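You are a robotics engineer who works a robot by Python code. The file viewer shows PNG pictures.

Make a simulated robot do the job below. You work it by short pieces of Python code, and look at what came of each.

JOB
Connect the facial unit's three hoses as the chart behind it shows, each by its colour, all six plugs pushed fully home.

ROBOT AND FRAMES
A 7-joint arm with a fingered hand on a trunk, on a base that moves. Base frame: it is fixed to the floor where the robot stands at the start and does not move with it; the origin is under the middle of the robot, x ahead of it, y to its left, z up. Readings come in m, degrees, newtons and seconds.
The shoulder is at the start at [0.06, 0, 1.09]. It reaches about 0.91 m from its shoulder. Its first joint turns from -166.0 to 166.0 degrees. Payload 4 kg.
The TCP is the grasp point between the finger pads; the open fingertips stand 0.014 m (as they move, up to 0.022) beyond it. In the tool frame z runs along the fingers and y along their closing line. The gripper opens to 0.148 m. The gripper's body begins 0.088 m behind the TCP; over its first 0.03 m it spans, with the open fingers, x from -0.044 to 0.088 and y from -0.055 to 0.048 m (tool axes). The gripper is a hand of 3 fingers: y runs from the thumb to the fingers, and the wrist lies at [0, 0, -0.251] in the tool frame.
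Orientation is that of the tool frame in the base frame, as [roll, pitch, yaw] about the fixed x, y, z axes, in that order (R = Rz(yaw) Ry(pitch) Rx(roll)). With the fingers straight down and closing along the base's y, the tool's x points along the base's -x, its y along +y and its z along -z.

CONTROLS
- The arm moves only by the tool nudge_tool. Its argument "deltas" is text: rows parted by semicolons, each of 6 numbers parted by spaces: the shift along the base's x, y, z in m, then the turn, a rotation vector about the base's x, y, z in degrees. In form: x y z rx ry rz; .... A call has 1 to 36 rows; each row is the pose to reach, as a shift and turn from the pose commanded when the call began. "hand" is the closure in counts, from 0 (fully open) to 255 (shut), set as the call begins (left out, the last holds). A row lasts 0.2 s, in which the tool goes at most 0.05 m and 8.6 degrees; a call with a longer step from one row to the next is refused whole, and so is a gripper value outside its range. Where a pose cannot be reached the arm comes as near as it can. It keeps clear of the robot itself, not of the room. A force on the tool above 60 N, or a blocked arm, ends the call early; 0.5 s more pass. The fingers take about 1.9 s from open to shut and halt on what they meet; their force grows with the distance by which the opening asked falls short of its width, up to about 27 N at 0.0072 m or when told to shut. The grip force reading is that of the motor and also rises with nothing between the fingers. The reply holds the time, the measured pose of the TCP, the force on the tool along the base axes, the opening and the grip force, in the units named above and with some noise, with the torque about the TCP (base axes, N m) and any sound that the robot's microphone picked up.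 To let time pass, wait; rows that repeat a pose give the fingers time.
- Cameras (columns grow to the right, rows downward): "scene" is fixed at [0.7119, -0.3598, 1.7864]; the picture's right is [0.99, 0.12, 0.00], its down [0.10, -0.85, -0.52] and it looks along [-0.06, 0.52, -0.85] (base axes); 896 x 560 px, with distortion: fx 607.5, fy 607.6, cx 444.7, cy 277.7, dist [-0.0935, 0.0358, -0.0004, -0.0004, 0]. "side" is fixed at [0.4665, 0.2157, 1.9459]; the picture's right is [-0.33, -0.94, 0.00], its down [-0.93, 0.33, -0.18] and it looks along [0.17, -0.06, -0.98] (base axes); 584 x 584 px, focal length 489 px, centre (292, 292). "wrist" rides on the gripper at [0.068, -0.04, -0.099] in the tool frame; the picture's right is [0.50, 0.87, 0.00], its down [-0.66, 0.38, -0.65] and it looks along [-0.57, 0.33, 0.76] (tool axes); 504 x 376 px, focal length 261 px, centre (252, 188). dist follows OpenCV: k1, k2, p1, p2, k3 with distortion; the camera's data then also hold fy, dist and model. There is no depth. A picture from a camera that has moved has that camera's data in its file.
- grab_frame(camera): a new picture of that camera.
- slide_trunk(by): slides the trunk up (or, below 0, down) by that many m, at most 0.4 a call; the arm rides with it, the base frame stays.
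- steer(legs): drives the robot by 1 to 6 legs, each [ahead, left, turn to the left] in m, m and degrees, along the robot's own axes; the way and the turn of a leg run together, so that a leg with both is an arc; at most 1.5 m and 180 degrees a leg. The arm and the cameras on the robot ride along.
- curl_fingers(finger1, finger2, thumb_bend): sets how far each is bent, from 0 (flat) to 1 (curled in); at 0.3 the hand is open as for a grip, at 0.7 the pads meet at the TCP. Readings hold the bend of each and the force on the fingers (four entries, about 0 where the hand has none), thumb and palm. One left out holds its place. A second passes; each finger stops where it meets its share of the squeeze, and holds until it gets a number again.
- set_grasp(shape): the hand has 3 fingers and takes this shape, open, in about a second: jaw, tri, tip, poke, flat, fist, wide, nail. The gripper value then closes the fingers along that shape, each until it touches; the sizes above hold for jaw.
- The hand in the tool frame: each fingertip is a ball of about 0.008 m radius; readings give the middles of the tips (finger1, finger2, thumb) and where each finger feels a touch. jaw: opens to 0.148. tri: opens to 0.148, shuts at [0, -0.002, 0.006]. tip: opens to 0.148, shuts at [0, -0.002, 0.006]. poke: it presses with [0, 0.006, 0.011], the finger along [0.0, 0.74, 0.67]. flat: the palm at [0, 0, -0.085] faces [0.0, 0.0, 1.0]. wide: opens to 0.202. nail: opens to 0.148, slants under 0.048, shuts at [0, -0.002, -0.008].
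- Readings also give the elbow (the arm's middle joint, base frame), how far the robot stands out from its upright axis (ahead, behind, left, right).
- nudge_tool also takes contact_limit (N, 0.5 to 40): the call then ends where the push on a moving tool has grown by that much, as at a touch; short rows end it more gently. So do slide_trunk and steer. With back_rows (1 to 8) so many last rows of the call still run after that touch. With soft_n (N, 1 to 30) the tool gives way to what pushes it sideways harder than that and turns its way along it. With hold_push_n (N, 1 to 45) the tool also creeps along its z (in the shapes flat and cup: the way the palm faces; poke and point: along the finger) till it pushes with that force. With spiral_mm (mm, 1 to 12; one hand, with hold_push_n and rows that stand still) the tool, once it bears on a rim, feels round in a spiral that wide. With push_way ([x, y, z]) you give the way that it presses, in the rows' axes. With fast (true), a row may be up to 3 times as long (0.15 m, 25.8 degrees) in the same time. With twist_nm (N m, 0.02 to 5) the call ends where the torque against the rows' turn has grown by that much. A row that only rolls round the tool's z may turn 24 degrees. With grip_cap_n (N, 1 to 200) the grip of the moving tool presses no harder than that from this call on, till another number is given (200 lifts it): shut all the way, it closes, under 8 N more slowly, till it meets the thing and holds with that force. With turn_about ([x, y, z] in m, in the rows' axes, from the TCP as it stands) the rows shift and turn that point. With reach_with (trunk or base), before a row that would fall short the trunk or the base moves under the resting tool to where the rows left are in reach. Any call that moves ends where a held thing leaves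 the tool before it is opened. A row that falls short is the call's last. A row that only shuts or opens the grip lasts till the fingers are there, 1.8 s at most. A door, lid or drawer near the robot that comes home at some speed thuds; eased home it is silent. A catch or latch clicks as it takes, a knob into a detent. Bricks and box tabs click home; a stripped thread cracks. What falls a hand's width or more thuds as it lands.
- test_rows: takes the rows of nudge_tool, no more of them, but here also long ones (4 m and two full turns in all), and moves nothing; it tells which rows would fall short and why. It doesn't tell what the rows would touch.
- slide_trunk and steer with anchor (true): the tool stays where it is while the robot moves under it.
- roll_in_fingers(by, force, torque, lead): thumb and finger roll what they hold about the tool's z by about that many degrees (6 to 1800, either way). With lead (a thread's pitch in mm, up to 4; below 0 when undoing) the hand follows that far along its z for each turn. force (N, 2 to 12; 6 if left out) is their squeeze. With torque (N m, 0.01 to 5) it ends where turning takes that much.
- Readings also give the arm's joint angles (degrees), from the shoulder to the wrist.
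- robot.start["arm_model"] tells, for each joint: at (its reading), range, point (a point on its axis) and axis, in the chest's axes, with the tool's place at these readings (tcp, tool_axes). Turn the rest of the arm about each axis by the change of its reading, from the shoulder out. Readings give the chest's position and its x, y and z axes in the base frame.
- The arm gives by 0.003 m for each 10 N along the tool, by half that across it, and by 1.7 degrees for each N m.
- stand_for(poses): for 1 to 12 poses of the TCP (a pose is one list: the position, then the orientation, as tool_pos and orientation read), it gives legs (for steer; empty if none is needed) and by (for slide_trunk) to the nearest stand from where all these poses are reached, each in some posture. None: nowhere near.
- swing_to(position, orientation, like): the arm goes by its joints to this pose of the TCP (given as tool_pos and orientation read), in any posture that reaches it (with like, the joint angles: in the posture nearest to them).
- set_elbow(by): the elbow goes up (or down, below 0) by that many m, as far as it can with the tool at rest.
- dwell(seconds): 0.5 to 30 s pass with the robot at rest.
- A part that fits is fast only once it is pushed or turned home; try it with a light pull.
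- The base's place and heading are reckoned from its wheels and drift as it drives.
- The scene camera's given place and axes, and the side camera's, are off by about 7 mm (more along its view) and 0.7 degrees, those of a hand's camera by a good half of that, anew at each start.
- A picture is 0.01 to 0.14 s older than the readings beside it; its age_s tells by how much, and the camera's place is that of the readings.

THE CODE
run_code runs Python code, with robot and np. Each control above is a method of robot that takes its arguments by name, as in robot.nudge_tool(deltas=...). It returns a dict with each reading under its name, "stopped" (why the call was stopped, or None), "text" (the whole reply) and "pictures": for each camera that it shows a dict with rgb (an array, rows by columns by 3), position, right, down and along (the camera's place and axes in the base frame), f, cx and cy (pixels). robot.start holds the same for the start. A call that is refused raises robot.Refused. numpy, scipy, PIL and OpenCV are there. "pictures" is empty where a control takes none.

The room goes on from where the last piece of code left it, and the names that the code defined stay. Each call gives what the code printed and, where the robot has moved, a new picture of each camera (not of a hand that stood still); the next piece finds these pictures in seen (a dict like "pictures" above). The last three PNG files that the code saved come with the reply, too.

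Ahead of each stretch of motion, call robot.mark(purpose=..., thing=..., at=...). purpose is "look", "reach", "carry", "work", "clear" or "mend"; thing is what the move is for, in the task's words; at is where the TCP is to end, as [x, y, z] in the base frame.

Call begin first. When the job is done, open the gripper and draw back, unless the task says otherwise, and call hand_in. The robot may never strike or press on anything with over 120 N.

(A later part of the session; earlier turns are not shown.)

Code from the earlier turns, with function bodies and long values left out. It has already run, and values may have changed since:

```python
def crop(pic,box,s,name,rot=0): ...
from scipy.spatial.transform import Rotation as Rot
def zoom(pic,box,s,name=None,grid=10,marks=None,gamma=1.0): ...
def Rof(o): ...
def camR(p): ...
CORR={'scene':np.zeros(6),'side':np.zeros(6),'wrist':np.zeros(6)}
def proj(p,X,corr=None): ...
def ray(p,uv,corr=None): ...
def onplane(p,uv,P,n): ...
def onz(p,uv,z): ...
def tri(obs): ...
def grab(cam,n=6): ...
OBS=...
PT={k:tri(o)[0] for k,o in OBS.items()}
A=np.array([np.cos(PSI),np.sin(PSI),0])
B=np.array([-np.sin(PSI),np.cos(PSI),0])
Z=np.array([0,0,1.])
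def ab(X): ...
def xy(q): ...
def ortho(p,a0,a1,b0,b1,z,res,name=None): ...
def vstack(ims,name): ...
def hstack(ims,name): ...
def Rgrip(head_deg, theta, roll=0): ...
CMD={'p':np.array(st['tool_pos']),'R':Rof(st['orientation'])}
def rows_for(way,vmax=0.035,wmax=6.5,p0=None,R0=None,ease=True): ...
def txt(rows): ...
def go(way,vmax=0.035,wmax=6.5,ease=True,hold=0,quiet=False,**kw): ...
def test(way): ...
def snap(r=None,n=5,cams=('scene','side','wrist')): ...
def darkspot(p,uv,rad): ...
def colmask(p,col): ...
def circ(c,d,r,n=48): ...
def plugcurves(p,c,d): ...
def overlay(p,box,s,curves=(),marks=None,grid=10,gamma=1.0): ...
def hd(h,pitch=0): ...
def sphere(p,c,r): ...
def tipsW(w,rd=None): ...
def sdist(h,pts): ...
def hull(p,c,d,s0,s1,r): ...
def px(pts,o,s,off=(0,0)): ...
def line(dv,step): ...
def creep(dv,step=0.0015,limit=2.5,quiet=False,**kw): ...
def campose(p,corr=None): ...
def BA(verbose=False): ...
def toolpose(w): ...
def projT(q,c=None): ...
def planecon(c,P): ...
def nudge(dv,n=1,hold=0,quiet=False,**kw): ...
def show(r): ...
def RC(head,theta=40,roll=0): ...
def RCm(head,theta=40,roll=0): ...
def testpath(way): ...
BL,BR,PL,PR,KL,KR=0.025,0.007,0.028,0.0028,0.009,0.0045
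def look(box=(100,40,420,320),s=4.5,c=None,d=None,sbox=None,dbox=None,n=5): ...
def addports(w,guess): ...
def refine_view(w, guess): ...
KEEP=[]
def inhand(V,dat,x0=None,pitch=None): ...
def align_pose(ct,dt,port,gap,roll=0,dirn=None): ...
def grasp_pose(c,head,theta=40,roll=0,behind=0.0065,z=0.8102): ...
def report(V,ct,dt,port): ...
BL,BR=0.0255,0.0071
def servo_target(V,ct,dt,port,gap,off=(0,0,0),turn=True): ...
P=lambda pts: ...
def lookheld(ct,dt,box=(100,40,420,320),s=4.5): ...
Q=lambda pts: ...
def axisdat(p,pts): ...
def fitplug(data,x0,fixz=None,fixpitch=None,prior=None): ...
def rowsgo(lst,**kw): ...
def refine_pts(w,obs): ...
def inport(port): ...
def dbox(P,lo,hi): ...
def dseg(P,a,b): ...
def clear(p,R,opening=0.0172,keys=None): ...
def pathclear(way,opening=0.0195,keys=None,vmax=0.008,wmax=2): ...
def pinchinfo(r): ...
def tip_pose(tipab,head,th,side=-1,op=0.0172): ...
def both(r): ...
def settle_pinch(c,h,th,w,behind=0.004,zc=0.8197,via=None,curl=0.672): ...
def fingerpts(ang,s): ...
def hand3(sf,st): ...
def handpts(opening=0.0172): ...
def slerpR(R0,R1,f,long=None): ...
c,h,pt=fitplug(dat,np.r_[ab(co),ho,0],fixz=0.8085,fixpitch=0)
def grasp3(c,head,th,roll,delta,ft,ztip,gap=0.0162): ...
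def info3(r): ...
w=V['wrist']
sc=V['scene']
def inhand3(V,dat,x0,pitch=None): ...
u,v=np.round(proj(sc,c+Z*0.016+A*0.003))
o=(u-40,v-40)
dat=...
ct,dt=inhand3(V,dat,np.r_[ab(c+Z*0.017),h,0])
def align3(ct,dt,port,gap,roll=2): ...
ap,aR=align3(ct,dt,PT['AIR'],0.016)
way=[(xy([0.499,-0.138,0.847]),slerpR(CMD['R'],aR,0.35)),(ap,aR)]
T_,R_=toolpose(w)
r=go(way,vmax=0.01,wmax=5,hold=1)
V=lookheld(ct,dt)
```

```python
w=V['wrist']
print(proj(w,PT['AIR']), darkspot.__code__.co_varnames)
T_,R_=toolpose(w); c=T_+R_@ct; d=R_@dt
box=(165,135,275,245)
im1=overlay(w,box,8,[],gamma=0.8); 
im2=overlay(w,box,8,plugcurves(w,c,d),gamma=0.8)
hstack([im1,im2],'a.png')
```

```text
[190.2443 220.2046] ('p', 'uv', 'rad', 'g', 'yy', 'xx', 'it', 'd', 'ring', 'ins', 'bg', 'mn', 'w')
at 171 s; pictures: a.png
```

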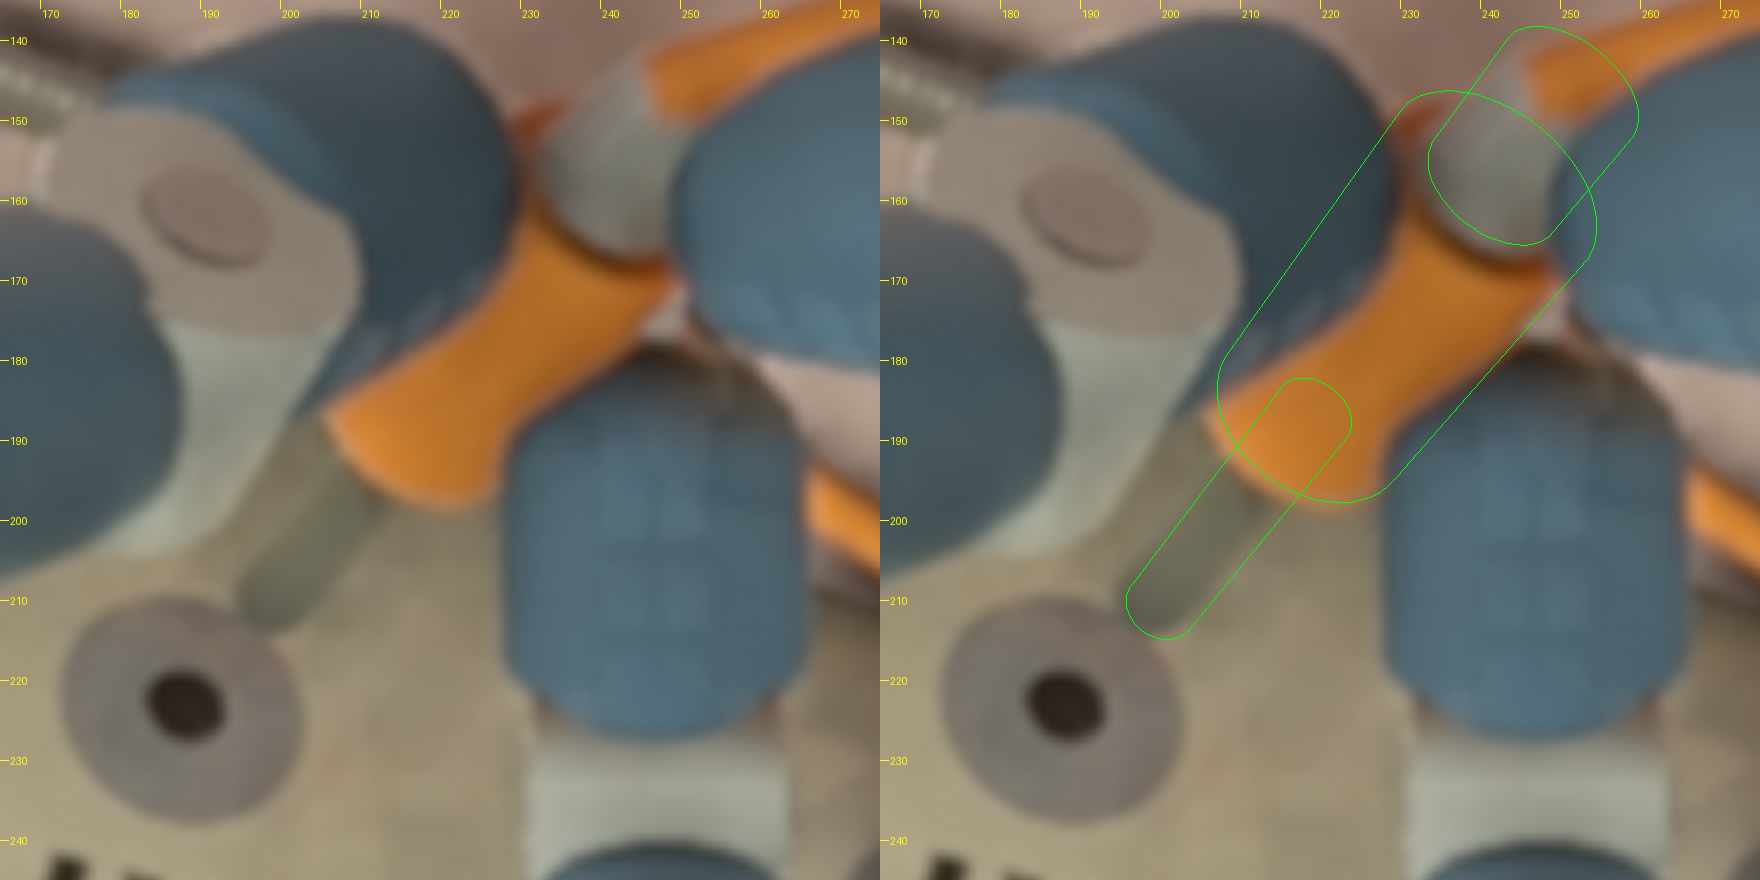

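```python
uv=darkspot(w,(188,223),7); print(uv, uv-proj(w,PT['AIR']))
print({k:len(v) for k,v in OBS.items()})
for (p,u) in OBS['AIR']: print(np.round(ab(np.array(p['position'])),3), np.round(u-proj(p,PT['AIR']),2), np.round(u,1))
print(ab(np.array(w['position'])))
```

```text
[188.0455 223.0626] [-2.1988  2.858 ]
{'u_pm': 3, 'u_pp': 4, 'u_mp': 2, 'u_mm': 3, 't_mm': 4, 't_mp': 4, 't_pm': 3, 't_pp': 2, 'bo': 3, 'bi': 3, 'oo': 3, 'oi': 3, 'bo_t': 3, 'bi_t': 2, 'oo_t': 2, 'oi_t': 3, 'w1': 2, 'w2': 2, 'w1_t': 2, 'w2_t': 2, 'lid': 3, 'spray': 3, 'wand': 3, 'screw': 3, 'VAC': 8, 'AIR': 7, 'WAND': 3, 'SPRAY': 3, 'JOUT': 4, 'JIN': 4}
[0.295 0.026 1.213] [0.06 0.02] [110.7 145.8]
[0.359 0.054 1.041] [-0.    0.06] [191.5 176.4]
[0.438 0.088 0.921] [0.06 0.06] [274.8 213.5]
[0.442 0.094 0.872] [-0.09 -0.2 ] [280.1 248.3]
[0.442 0.095 0.867] [0.03 0.03] [279.4 254.5]
[ 0.396 -0.007  0.958] [-0.03 -0.03] [105.  123.3]
[ 0.441 -0.056  0.916] [0.02 0.02] [319.1 246.6]
[ 0.4186 -0.1845  0.9348]
at 171 s; pictures: none, as the robot has not moved
```

```python
PT0={k:v.copy() for k,v in PT.items()}; CORR0={k:v.copy() for k,v in CORR.items()}
OBS['AIR'].append((w,uv)); KEEP.append(w)
BA()
print('view',ab(CORR[id(w)][:3])*1000,np.degrees(CORR[id(w)][3:]))
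print(CORR0['wrist'][:3]*1000,np.degrees(CORR0['wrist'][3:]))
T_,R_=toolpose(w); c=T_+R_@ct; d=R_@dt
s=V['scene']; box=(345,355,400,390)
im1=overlay(s,box,16,[],gamma=0.8); im2=overlay(s,box,16,plugcurves(s,c,d),gamma=0.8)
hstack([im1,im2],'b.png')
```

```text
scene [ 4.1156 -1.9722  2.4881] [-0.1964 -0.431  -0.0881] sd [3.38   2.7672 3.0004]
side [ 0.2875  3.5018 -0.636 ] [ 0.0498  0.1838 -0.0045] sd [3.8805 3.3306 2.7377]
wrist [-0.138  -2.777   0.9305] [ 0.0789  0.2065 -0.1453] sd [0.2733 0.5196 0.6302]
VAC [ 0.5668 -0.0764  0.8405] [0.4 0.3 0.5] [-0.   0.   0.  -0.   0.   0.  -0.1 -0.1 -0.   0.  -0.  -0.  -0.1  0.  -0.  -0. ]
AIR [ 0.5673 -0.1513  0.8403] [0.5 0.4 0.6] [-0.1 -0.  -0.  -0.  -0.1 -0.1  0.1  0.2 -0.  -0.  -0.   0.  -0.  -0.   0.  -0.1]
WAND [0.6051 0.0684 0.8405] [0.5 0.4 0.7] [-0.   0.1  0.   0.   0.1  0. ]
SPRAY [0.605  0.1635 0.8401] [0.5 0.5 0.7] [ 0.1 -0.  -0.   0.1  0.  -0. ]
JOUT [0.605  0.2634 0.8405] [0.6 0.6 0.7] [ 0.   0.1  0.1 -0.  -0.1 -0.   0.   0. ]
JIN [0.605  0.3383 0.8404] [0.6 1.  0.7] [ 0.1 -0.   0.  -0.   0.   0.  -0.  -0. ]
view [-0.8342  0.3617 -1.2501] [-0.0315  0.0884  0.0294]
[-0.1263 -2.494   0.8977] [ 0.1156  0.1988 -0.1335]
at 171 s; pictures: b.png
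```

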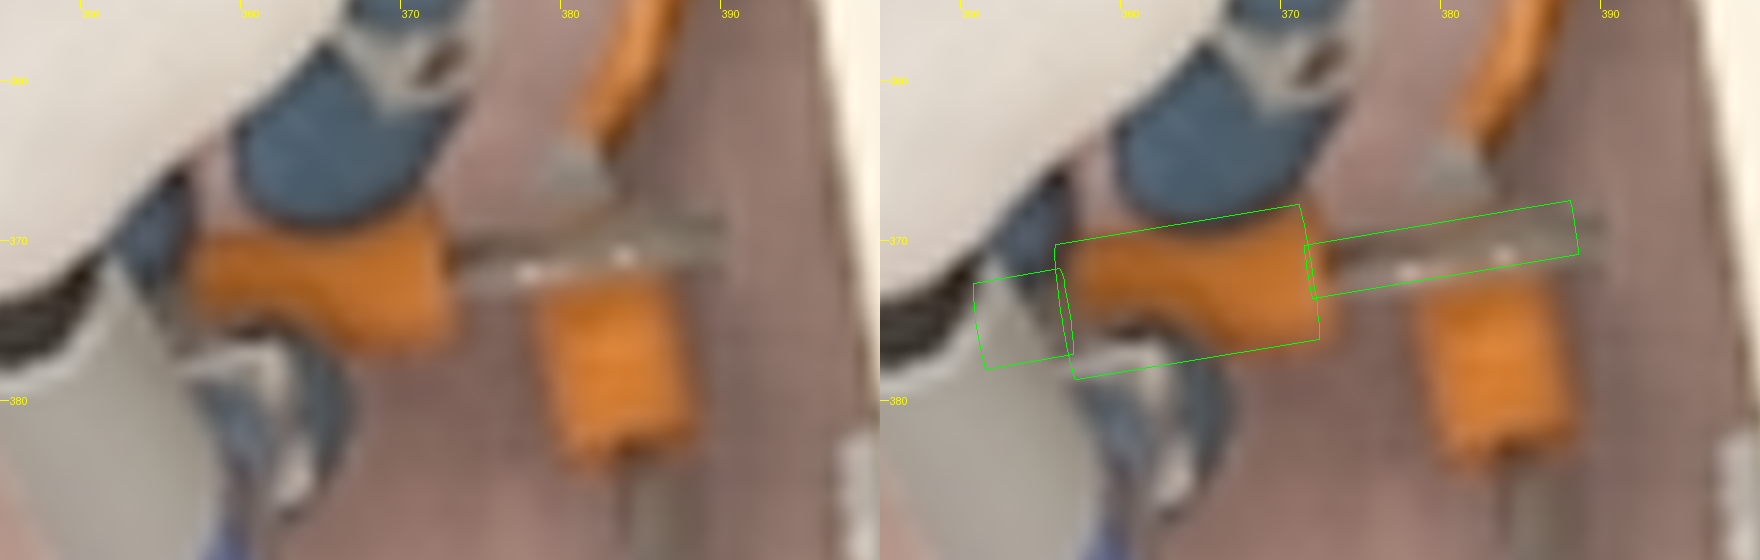

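```python
def chroma(p,box,s,fn,lo,hi):
    g=fn(p['rgbf']); g=np.clip((g-lo)/(hi-lo),0,1)*255
    q=dict(p); q['rgbf']=np.repeat(g[...,None],3,2).astype(np.float32)
    return zoom(q,box,s)
box=(180,180,235,235)
g=w['rgbf']; print(g[205,205],g[205,220],g[195,200])
im1=chroma(w,box,16,lambda x:x[...,0],70,140); im2=zoom(w,box,16,gamma=0.8)
hstack([im1,im2],'a.png')
```

```text
[89.6 86.  67.4] [113.  100.8  77.4] [101.2  91.8  70.6]
at 171 s; pictures: a.png
```

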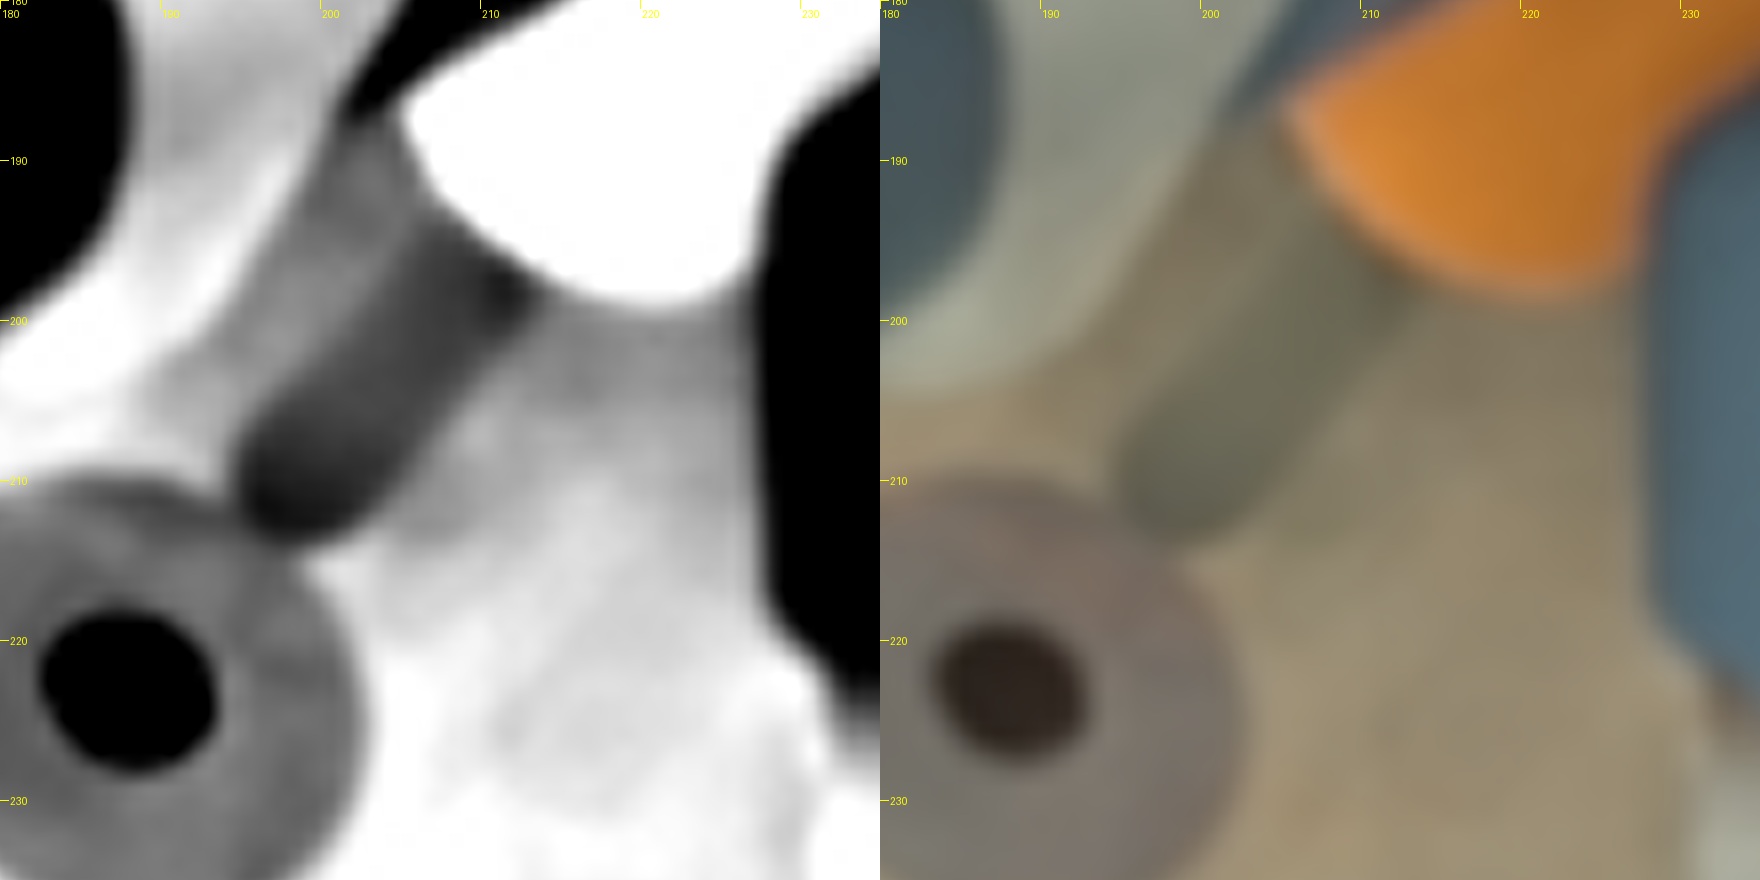

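```python
o16=lambda pts: np.array(px(pts,(180,180),16))
o8=lambda pts: np.array(px(pts,(165,135),8))
sc=lambda pts: np.array(px(pts,(345,355),16))
dat=[(w,'p',o16([(400,240),(330,335),(255,420),(228,485),(300,548),(375,515),(450,405),(525,325)])),
     (w,'b',np.vstack([o16([(412,130),(450,205),(520,262),(600,294),(690,295)]),o8([(672,297),(650,327),(518,125),(545,102)])])),
     (s,'t',sc([(718,236)])),
     (s,'b',sc([(447,260),(453,320),(420,348),(192,255),(200,300)])),
     (s,'l',sc([(480,274),(700,240)]))]
x0=np.r_[ab(c),0,0]
ct2,dt2=inhand3(V,dat,x0)
T_,R_,c,d=report(V,ct2,dt2,'AIR')
ct3,dt3=inhand3(V,dat[:2],x0); report(V,ct3,dt3,'AIR')
im2=overlay(w,(165,135,275,245),8,plugcurves(w,c,d),gamma=0.8); im3=overlay(s,(345,355,400,390),16,plugcurves(s,c,d),gamma=0.8)
hstack([im2,im3],'a.png')
```

```text
plug [ 0.5108 -0.1497  0.8401 -0.8906 -1.6699] sd [0.0003 0.0002 0.0003 0.3474 0.5648] res [-0.1 -0.4 -0.1 -0.1 -0.1  0.5 -0.4 -0.2  0.2  0.3  0.1 -0.1 -0.  -0.1  0.4 -0.7  1.  -0.4 -0.   0.1 -0.  -0.   0.1 -0.2  0.5  0.3  0.3  0.5]
in tool: c [-0.0082 -0.0089  0.0097] d [-0.9812 -0.0218  0.1917] theta 11.053092062526982 yaw(left+) -1.2499371979028016
tip - port (a,b,z) mm [-15.7853   0.8937  -1.3748] dir [ 0.9995 -0.0155 -0.0291]
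plug [ 0.5099 -0.15    0.8408 -0.8016 -1.8777] sd [0.0009 0.0003 0.0008 0.3447 0.6256] res [-0.1 -0.4 -0.  -0.  -0.1  0.4 -0.5 -0.3  0.2  0.4  0.1 -0.1 -0.1 -0.3  0.2 -0.8  0.6  0.4  0.2]
in tool: c [-0.0074 -0.0092  0.0087] d [-0.9805 -0.0204  0.1953] theta 11.264015500698262 yaw(left+) -1.1685793363997763
tip - port (a,b,z) mm [-16.7195   0.7036  -0.7533] dir [ 0.9994 -0.014  -0.0328]
at 171 s; pictures: a.png
```

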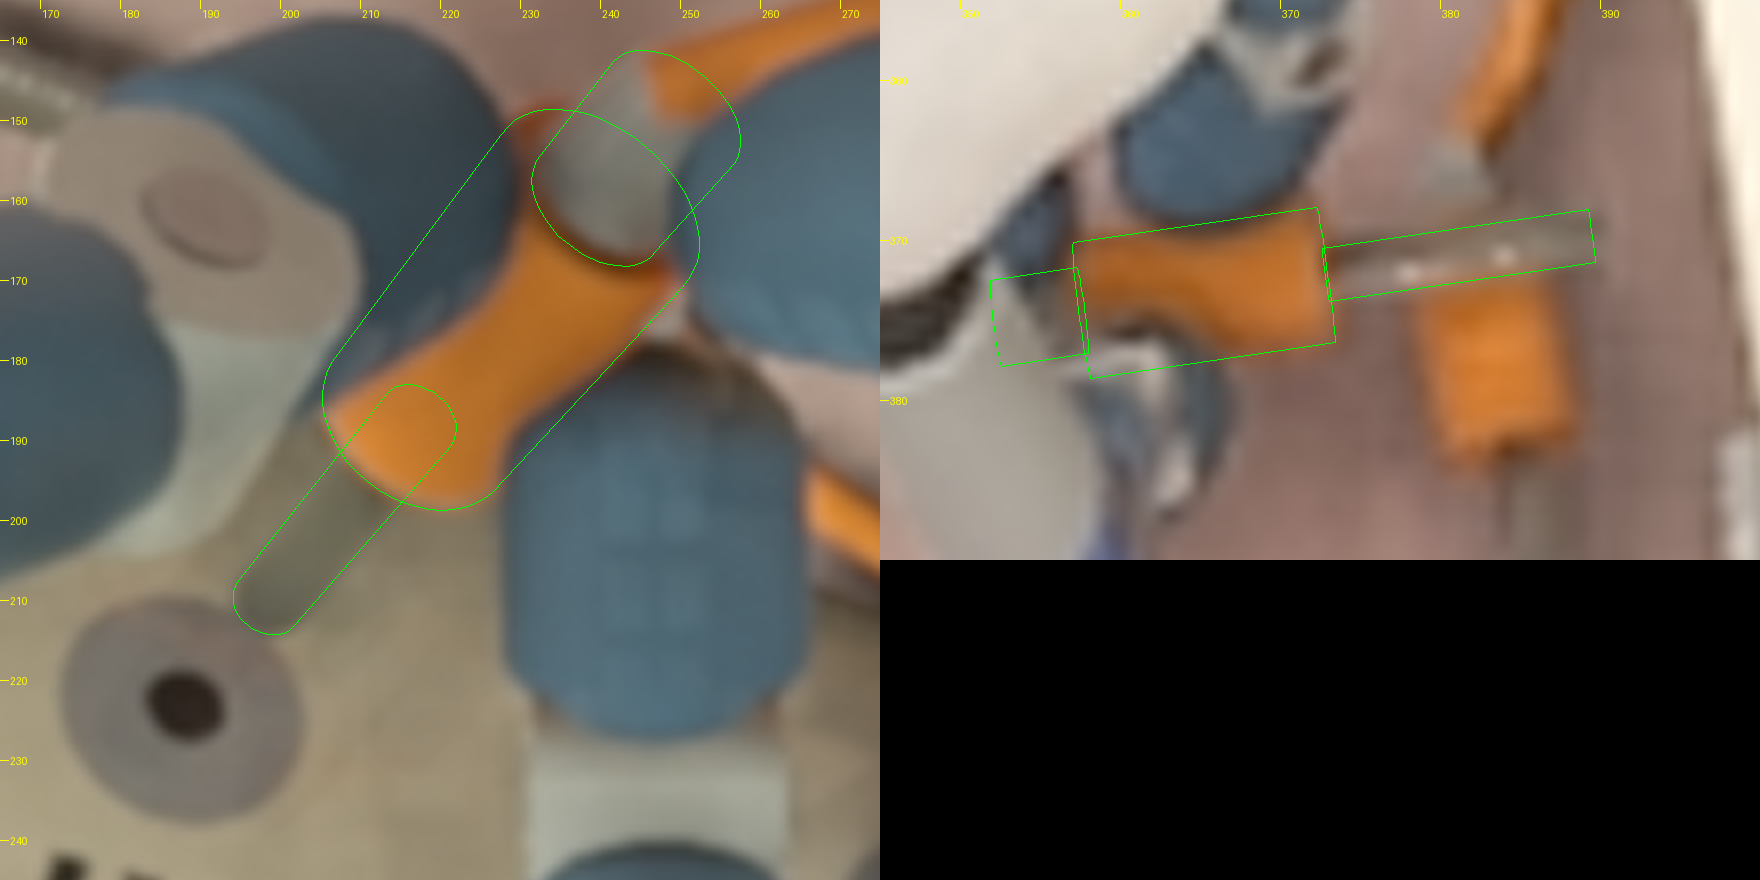

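```python
ct,dt=(ct2*2+ct3)/3,dt2
def servo2(V,ct,dt,port,gap,off=(0,0,0),pitch=0,head=0):
    T_,R_=toolpose(V['wrist']); d=R_@dt; tgt=hd(head,pitch); ax=np.cross(d,tgt)
    dR=Rot.from_rotvec(ax/np.linalg.norm(ax)*np.arcsin(np.linalg.norm(ax))).as_matrix()
    Tn=PT[port]-A*gap+xy(off)-dR@R_@(ct+dt*(BL/2+PL))
    print('delta ab mm',ab(Tn-T_)*1000,'turn',np.degrees(ab(Rot.from_matrix(dR).as_rotvec())))
    return CMD['p']+Tn-T_,dR@CMD['R'],Tn,dR@R_
for pit in (0,1.5,3):
    p_,R2,Tn,Rn=servo2(V,ct,dt,'AIR',0.004,pitch=pit)
    print(pit,[clear(Tn+A*x,Rn,(0.011,0.0204),['unit','gauge','vac','vacboot']) for x in (0.010,0.012,0.014)])
```

```text
delta ab mm [11.7034 -1.5912 -0.3484] turn [ 0.     -1.67    0.8903]
0 [{'unit': 2.1, 'gauge': 26.5, 'vac': 38.8, 'vacboot': 41.8}, {'unit': 0.1, 'gauge': 24.5, 'vac': 38.8, 'vacboot': 41.8}, {'unit': -1.9, 'gauge': 22.5, 'vac': 38.8, 'vacboot': 41.9}]
delta ab mm [11.5122 -1.5896 -1.6752] turn [-0.0233 -3.1698  0.8903]
1.5 [{'unit': 3.7, 'gauge': 27.7, 'vac': 38.5, 'vacboot': 41.5}, {'unit': 1.7, 'gauge': 25.7, 'vac': 38.5, 'vacboot': 41.5}, {'unit': -0.3, 'gauge': 23.7, 'vac': 38.5, 'vacboot': 41.6}]
delta ab mm [11.3557 -1.588  -3.0066] turn [-0.0466 -4.6697  0.8899]
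3 [{'unit': 5.4, 'gauge': 28.0, 'vac': 38.2, 'vacboot': 41.1}, {'unit': 3.4, 'gauge': 26.1, 'vac': 38.2, 'vacboot': 41.2}, {'unit': 1.4, 'gauge': 24.1, 'vac': 38.1, 'vacboot': 41.3}]
at 171 s; pictures: none, as the robot has not moved
```

```python
p_,R2,Tn,Rn=servo2(V,ct,dt,'AIR',0.004,pitch=1.5)
robot.mark(purpose='carry',thing='orange hose plug to the AIR port',at=list(map(float,p_)))
r=go([(p_,R2)],vmax=0.004,wmax=2,hold=1)
info3(r)
V=snap(n=5); w=V['wrist']; s=V['scene']
refine_pts(w,[('AIR',darkspot(w,proj(w,PT['AIR']),6))])
T_,R_,c,d=report(V,ct,dt,'AIR')
im1=overlay(w,(165,135,275,245),8,plugcurves(w,c,d),marks=[proj(w,PT['AIR'])],gamma=0.8); im3=overlay(s,(350,352,405,392),16,plugcurves(s,c,d),gamma=0.8)
hstack([im1,im3],'a.png')
hstack([chroma(w,(175,180,230,235),16,lambda x:x[...,0],50,130),zoom(w,(175,180,230,235),16,gamma=0.8)],'b.png')
```

```text
delta ab mm [11.5122 -1.5896 -1.6752] turn [-0.0233 -3.1698  0.8903]
t: 172.5 | tool_pos: [0.5338, 0.0196, 0.8466] | orientation: [177.9, 12.4, -161.5] | contact_force: [1.8, -0.2, -0.5] | torque: [-0.03, 0.0, -0.01] | finger_gap: 0.0092 | gripper_force: 13.2 | bend: [0.69, 0.7, 0.62] | finger forces: [3.8, 8.4, 0.0, 0.0, 14.6, 0.1] | fingertips: [[0.0106, 0.0007, 0.0051], [-0.0092, 0.0021, 0.0043], [0.0011, -0.0204, 0.0049]] | touch: [[0.0103, -0.0051, 0.0073], [-0.0086, -0.0022, 0.0109], [-0.0006, -0.0152, 0.0066]] | joint angles: [6.4, 36.0, 6.8, 113.1, 6.1, 20.2, -115.4]
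TCP ab [ 0.5147 -0.1427  0.8466] F ab [ 1.6553 -0.7349 -0.5   ]
0 tip [ 0.5055 -0.142   0.8394] touch [ 0.5064 -0.1477  0.8371] touch-tip tool [-0.3 -5.8  2.2] up -2.3
1 tip [ 0.5246 -0.1403  0.8445] touch [ 0.5255 -0.1444  0.8377] touch-tip tool [ 0.6 -4.3  6.6] up -6.7
2 tip [ 0.5152 -0.1629  0.8409] touch [ 0.5171 -0.1576  0.8397] touch-tip tool [-1.7  5.2  1.7] up -1.1
view corr mm [-0.6027  1.3004 -0.4646] [ 0.23 -0.03]
tip - port (a,b,z) mm [-4.6361  0.8033 -0.7705] dir [0.9997 0.0028 0.0222]
at 177 s; pictures: scene, wrist, side, a.png, b.png
```

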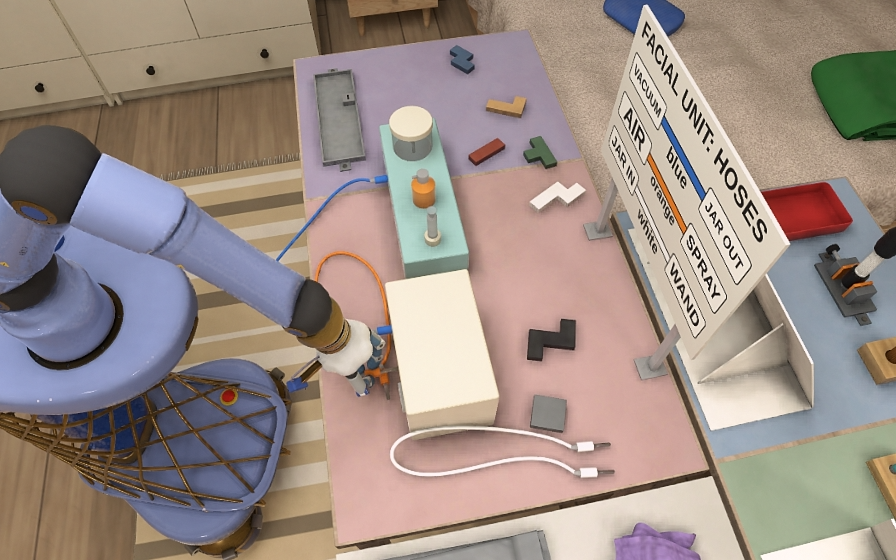

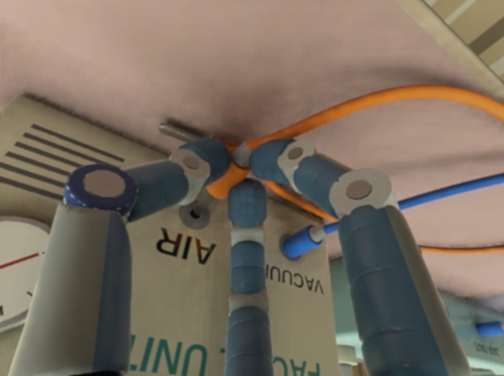

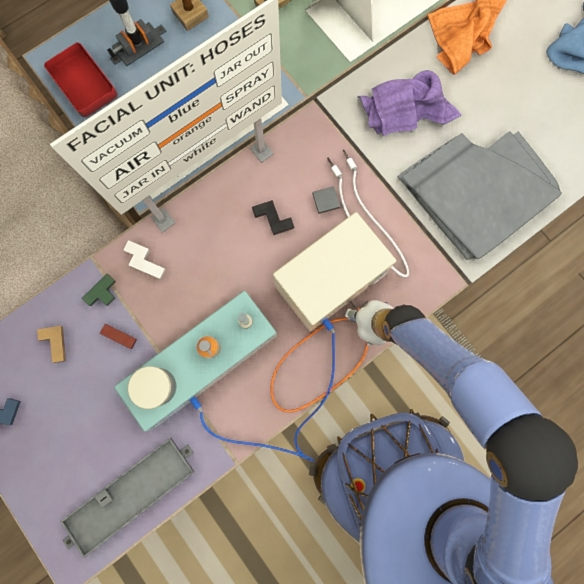

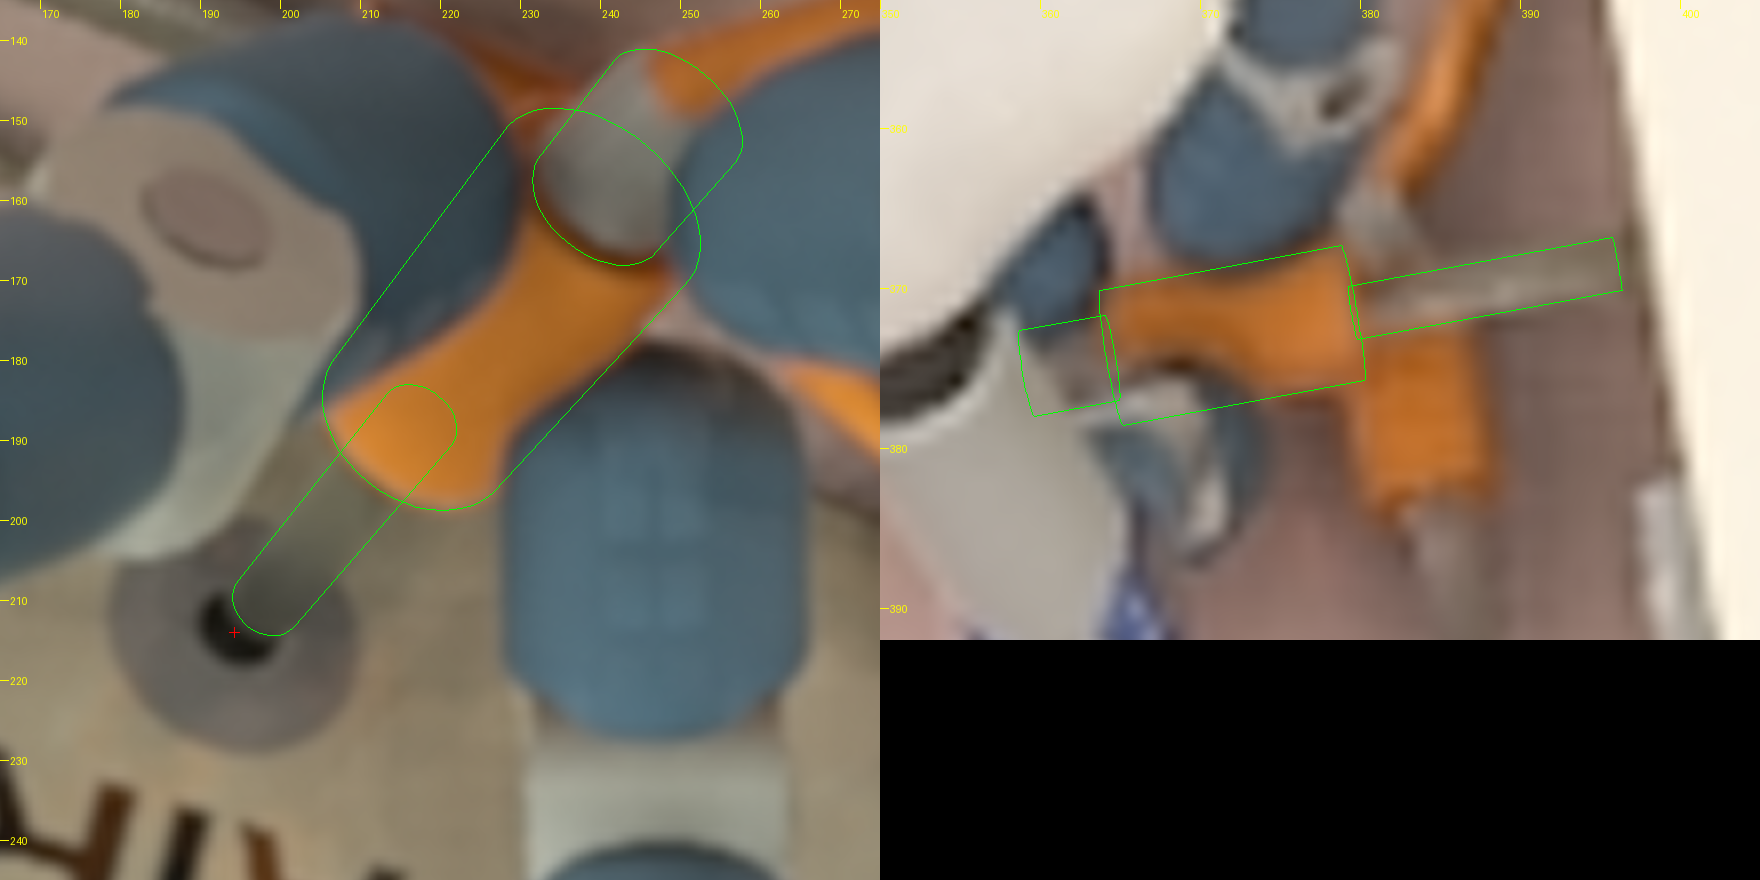

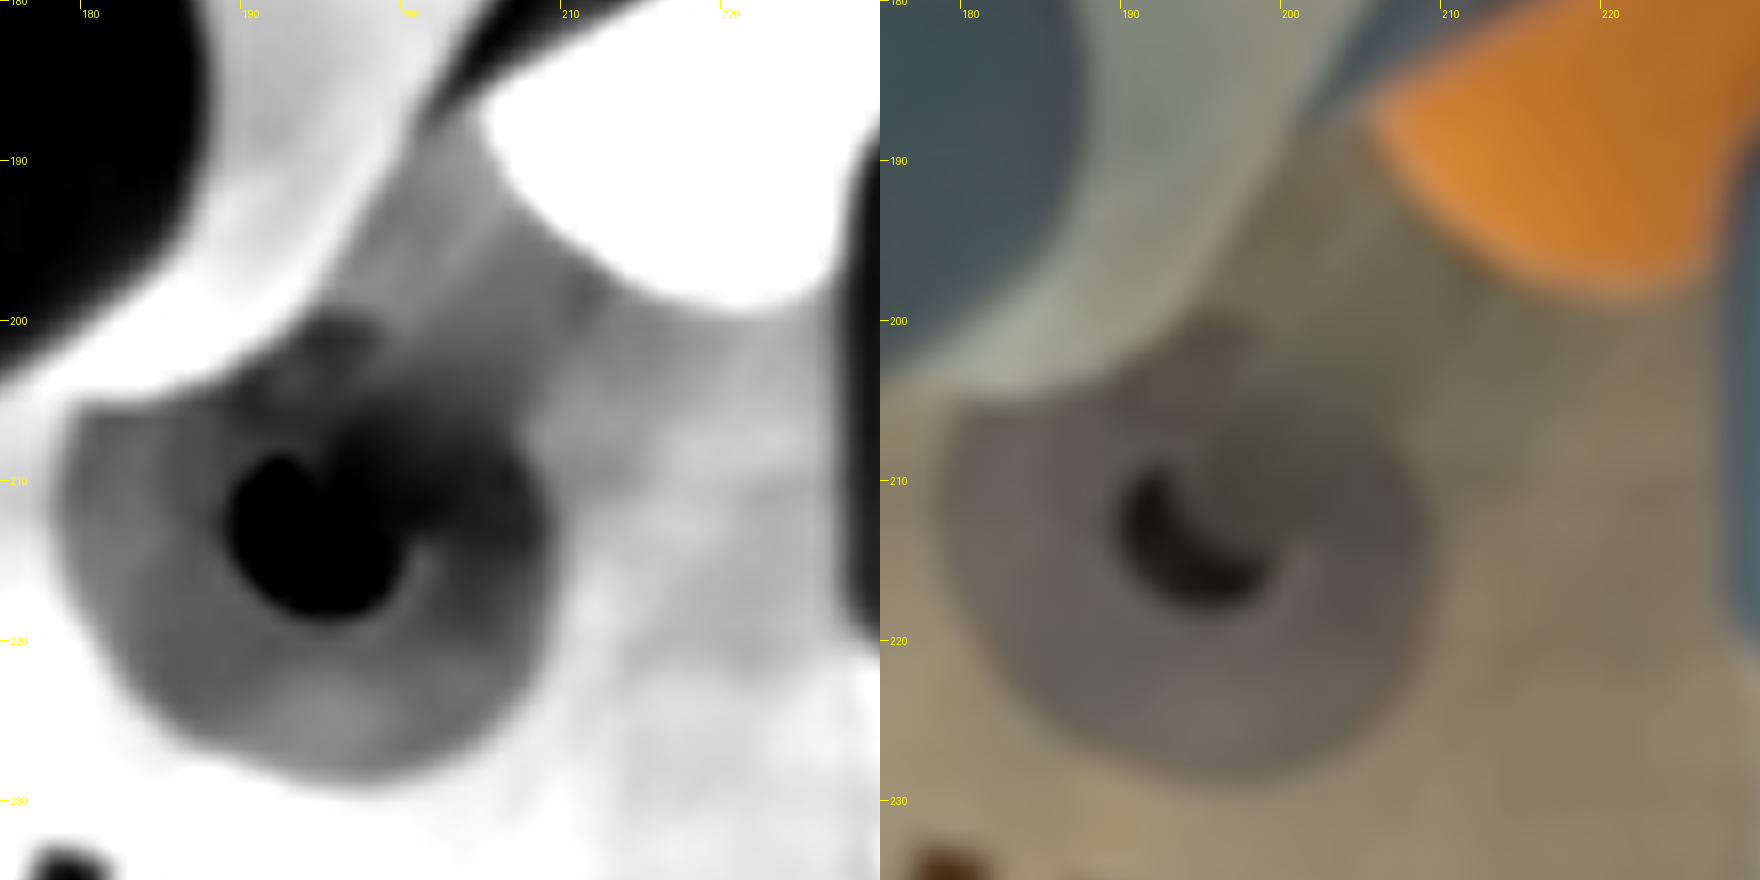

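```python
refine_pts(w,[('AIR',np.array([194.7,213.4]))])
T_,R_,c,d=report(V,ct,dt,'AIR')
e=ab(c+d*(BL/2+PL)-PT['AIR'])*1000
g=-e[0]
robot.mark(purpose='work',thing='orange hose plug into the AIR port',at=list(map(float,CMD['p']+A*(g+9)/1000)))
lst=[(g*0.4,-e[1],-e[2])]+[(x,-e[1],-e[2]) for x in np.arange(g-1,g+9.6,1.5)]
print(np.round(lst,1))
r=rowsgo(lst,contact_limit=12)
info3(r)
V=snap(n=5); w=V['wrist']; s=V['scene']
T_,R_,c,d=report(V,ct,dt,'AIR')
im1=overlay(w,(165,135,275,245),8,plugcurves(w,c,d),marks=[proj(w,PT['AIR'])],gamma=0.8); im3=overlay(s,(350,345,405,392),16,plugcurves(s,c,d),gamma=0.8)
hstack([im1,im3],'a.png')
```

```text
view corr mm [-0.335   1.1198 -0.0832] [0.18 0.03]
tip - port (a,b,z) mm [-4.3303  0.5989 -0.3391] dir [0.9997 0.0027 0.0226]
[[ 1.7 -0.6  0.3]
 [ 3.3 -0.6  0.3]
 [ 4.8 -0.6  0.3]
 [ 6.3 -0.6  0.3]
 [ 7.8 -0.6  0.3]
 [ 9.3 -0.6  0.3]
 [10.8 -0.6  0.3]
 [12.3 -0.6  0.3]
 [13.8 -0.6  0.3]]
t: 179.3 | tool_pos: [0.5452, 0.0218, 0.8464] | orientation: [177.9, 12.4, -161.5] | contact_force: [-4.8, -0.7, 0.9] | torque: [-0.02, 0.02, -0.01] | finger_gap: 0.0084 | gripper_force: 14.7 | bend: [0.69, 0.7, 0.62] | finger forces: [4.7, 9.8, 0.0, 0.0, 15.3, 0.0] | fingertips: [[0.0106, 0.0007, 0.0051], [-0.0092, 0.0021, 0.0043], [0.0011, -0.0204, 0.0049]] | touch: [[0.0099, -0.0058, 0.0066], [-0.009, -0.0023, 0.0108], [0.0001, -0.0151, 0.006]] | joint angles: [5.8, 37.2, 6.5, 110.4, 5.7, 21.7, -114.8]
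TCP ab [ 0.5263 -0.1441  0.8464] F ab [-4.787   0.7841  0.9   ]
0 tip [ 0.517  -0.1433  0.8392] touch [ 0.5182 -0.1498  0.8376] touch-tip tool [-0.7 -6.5  1.5] up -1.5
1 tip [ 0.5361 -0.1417  0.8443] touch [ 0.5374 -0.1458  0.8377] touch-tip tool [ 0.2 -4.4  6.5] up -6.5
2 tip [ 0.5267 -0.1643  0.8407] touch [ 0.5278 -0.1589  0.84  ] touch-tip tool [-1.   5.3  1.1] up -0.7
tip - port (a,b,z) mm [ 8.4924 -1.7252  1.216 ] dir [ 0.9998 -0.0008  0.0221]
at 179 s; pictures: scene, wrist, side, a.png
```

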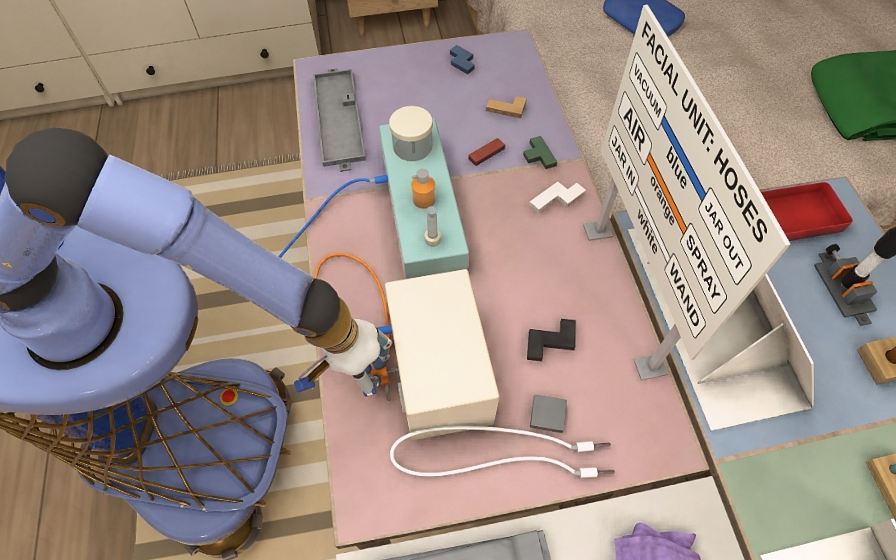

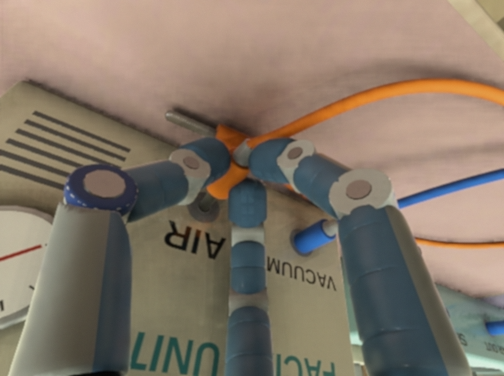

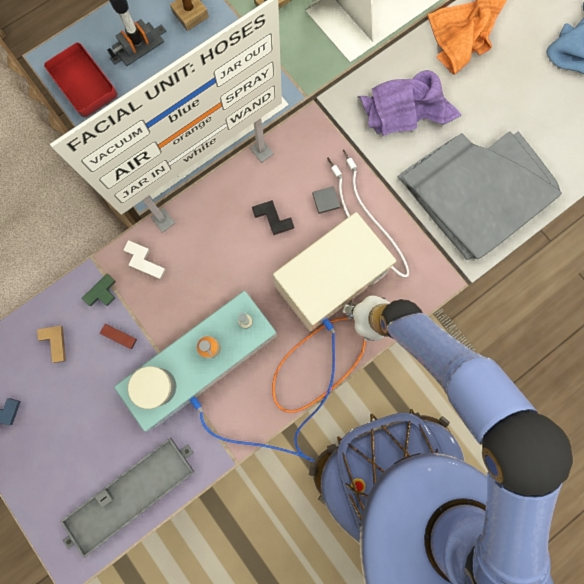

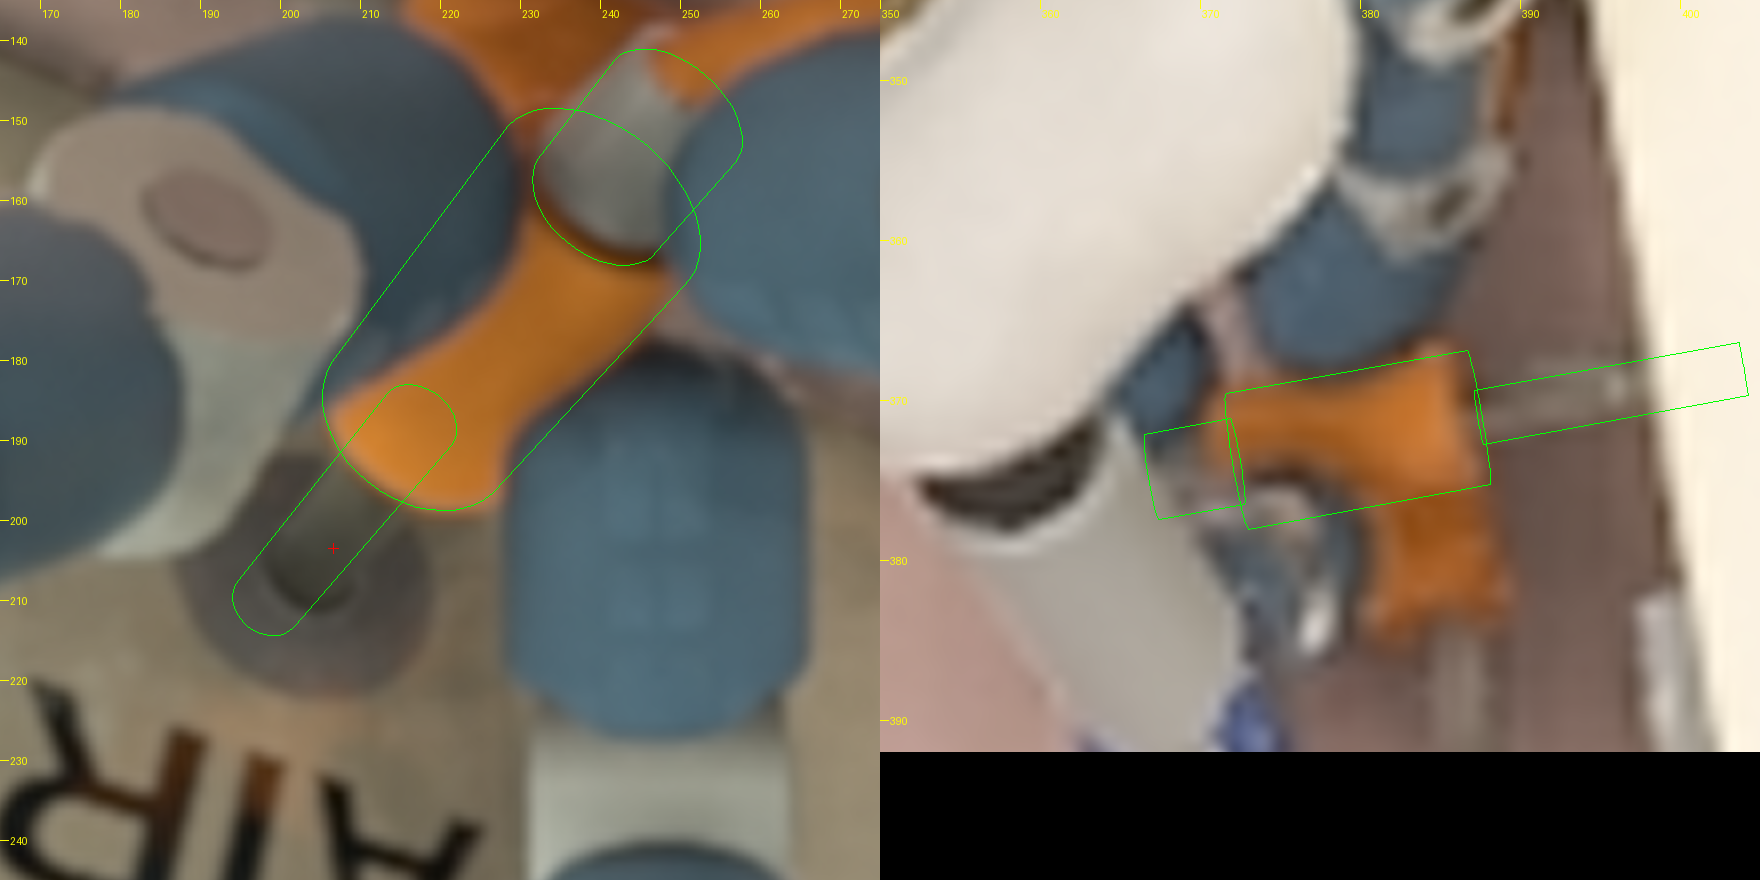

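```python
dR=Rot.from_rotvec(-B*np.radians(2.0)).as_matrix()
piv=CMD['p']+CMD['R']@ct
p_=piv+dR@(CMD['p']-piv)+A*0.003
r=go([(p_,dR@CMD['R'])],vmax=0.0015,wmax=1,hold=1,contact_limit=12)
info3(r)
V=snap(n=5); w=V['wrist']; s=V['scene']
T_,R_,c,d=report(V,ct,dt,'AIR')
print(clear(T_,R_,(0.011,0.0204),['unit']))
im1=overlay(w,(165,135,275,245),8,plugcurves(w,c,d),marks=[proj(w,PT['AIR'])],gamma=0.8); im3=overlay(s,(350,345,405,392),16,plugcurves(s,c,d),gamma=0.8)
hstack([im1,im3],'a.png')
ft=np.array(r['fingertips'])
def regrip(port,dist,th,roll=0,dz=0):
    R=Rgrip(0,th,roll); tc=np.array([0.0005,-0.0089,0.0055])
    return PT[port]-A*dist+Z*dz-R@tc,R
for th in (25,30,35,40,45):
    print(th,[clear(*regrip('AIR',x,th),(0.011,0.0204),['unit'])['unit'] for x in (0.018,0.021,0.024,0.027,0.030)])
```

```text
t: 180.4 | tool_pos: [0.5456, 0.0222, 0.846] | orientation: [178.0, 14.2, -161.6] | contact_force: [-9.9, -3.4, 0.4] | torque: [-0.01, 0.11, -0.12] | finger_gap: 0.0087 | gripper_force: 15.9 | bend: [0.69, 0.7, 0.62] | finger forces: [5.7, 10.1, 0.1, 0.0, 15.7, 0.1] | fingertips: [[0.0126, 0.0014, 0.0047], [-0.008, 0.0025, 0.0038], [0.0011, -0.0204, 0.0049]] | touch: [[0.0114, -0.0046, 0.0071], [-0.0078, -0.0019, 0.012], [-0.0002, -0.0162, 0.0063]] | joint angles: [7.1, 36.9, 7.8, 111.8, 6.3, 18.8, -115.7]
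TCP ab [ 0.5268 -0.1438  0.846 ] F ab [-10.4646  -0.2474   0.4   ]
0 tip [ 0.5157 -0.1424  0.8384] touch [ 0.5176 -0.1483  0.8362] touch-tip tool [-1.2 -6.   2.4] up -2.2
1 tip [ 0.5354 -0.1411  0.8444] touch [ 0.5373 -0.1451  0.8362] touch-tip tool [ 0.2 -4.4  8.2] up -8.1
2 tip [ 0.5274 -0.164   0.8403] touch [ 0.5289 -0.1598  0.8394] touch-tip tool [-1.3  4.2  1.4] up -0.9
tip - port (a,b,z) mm [ 7.8466 -1.3927  2.0512] dir [ 0.9984 -0.0035  0.0562]
{'unit': 3.7}
25 [-9.5, -6.5, -3.5, -0.5, 2.5]
30 [-6.6, -3.6, -0.6, 2.4, 5.4]
35 [-4.2, -1.2, 1.8, 4.8, 7.8]
40 [-1.6, 1.4, 4.4, 7.4, 10.4]
45 [1.1, 4.1, 7.1, 10.1, 13.1]
at 180 s; pictures: scene, wrist, side, a.png
```

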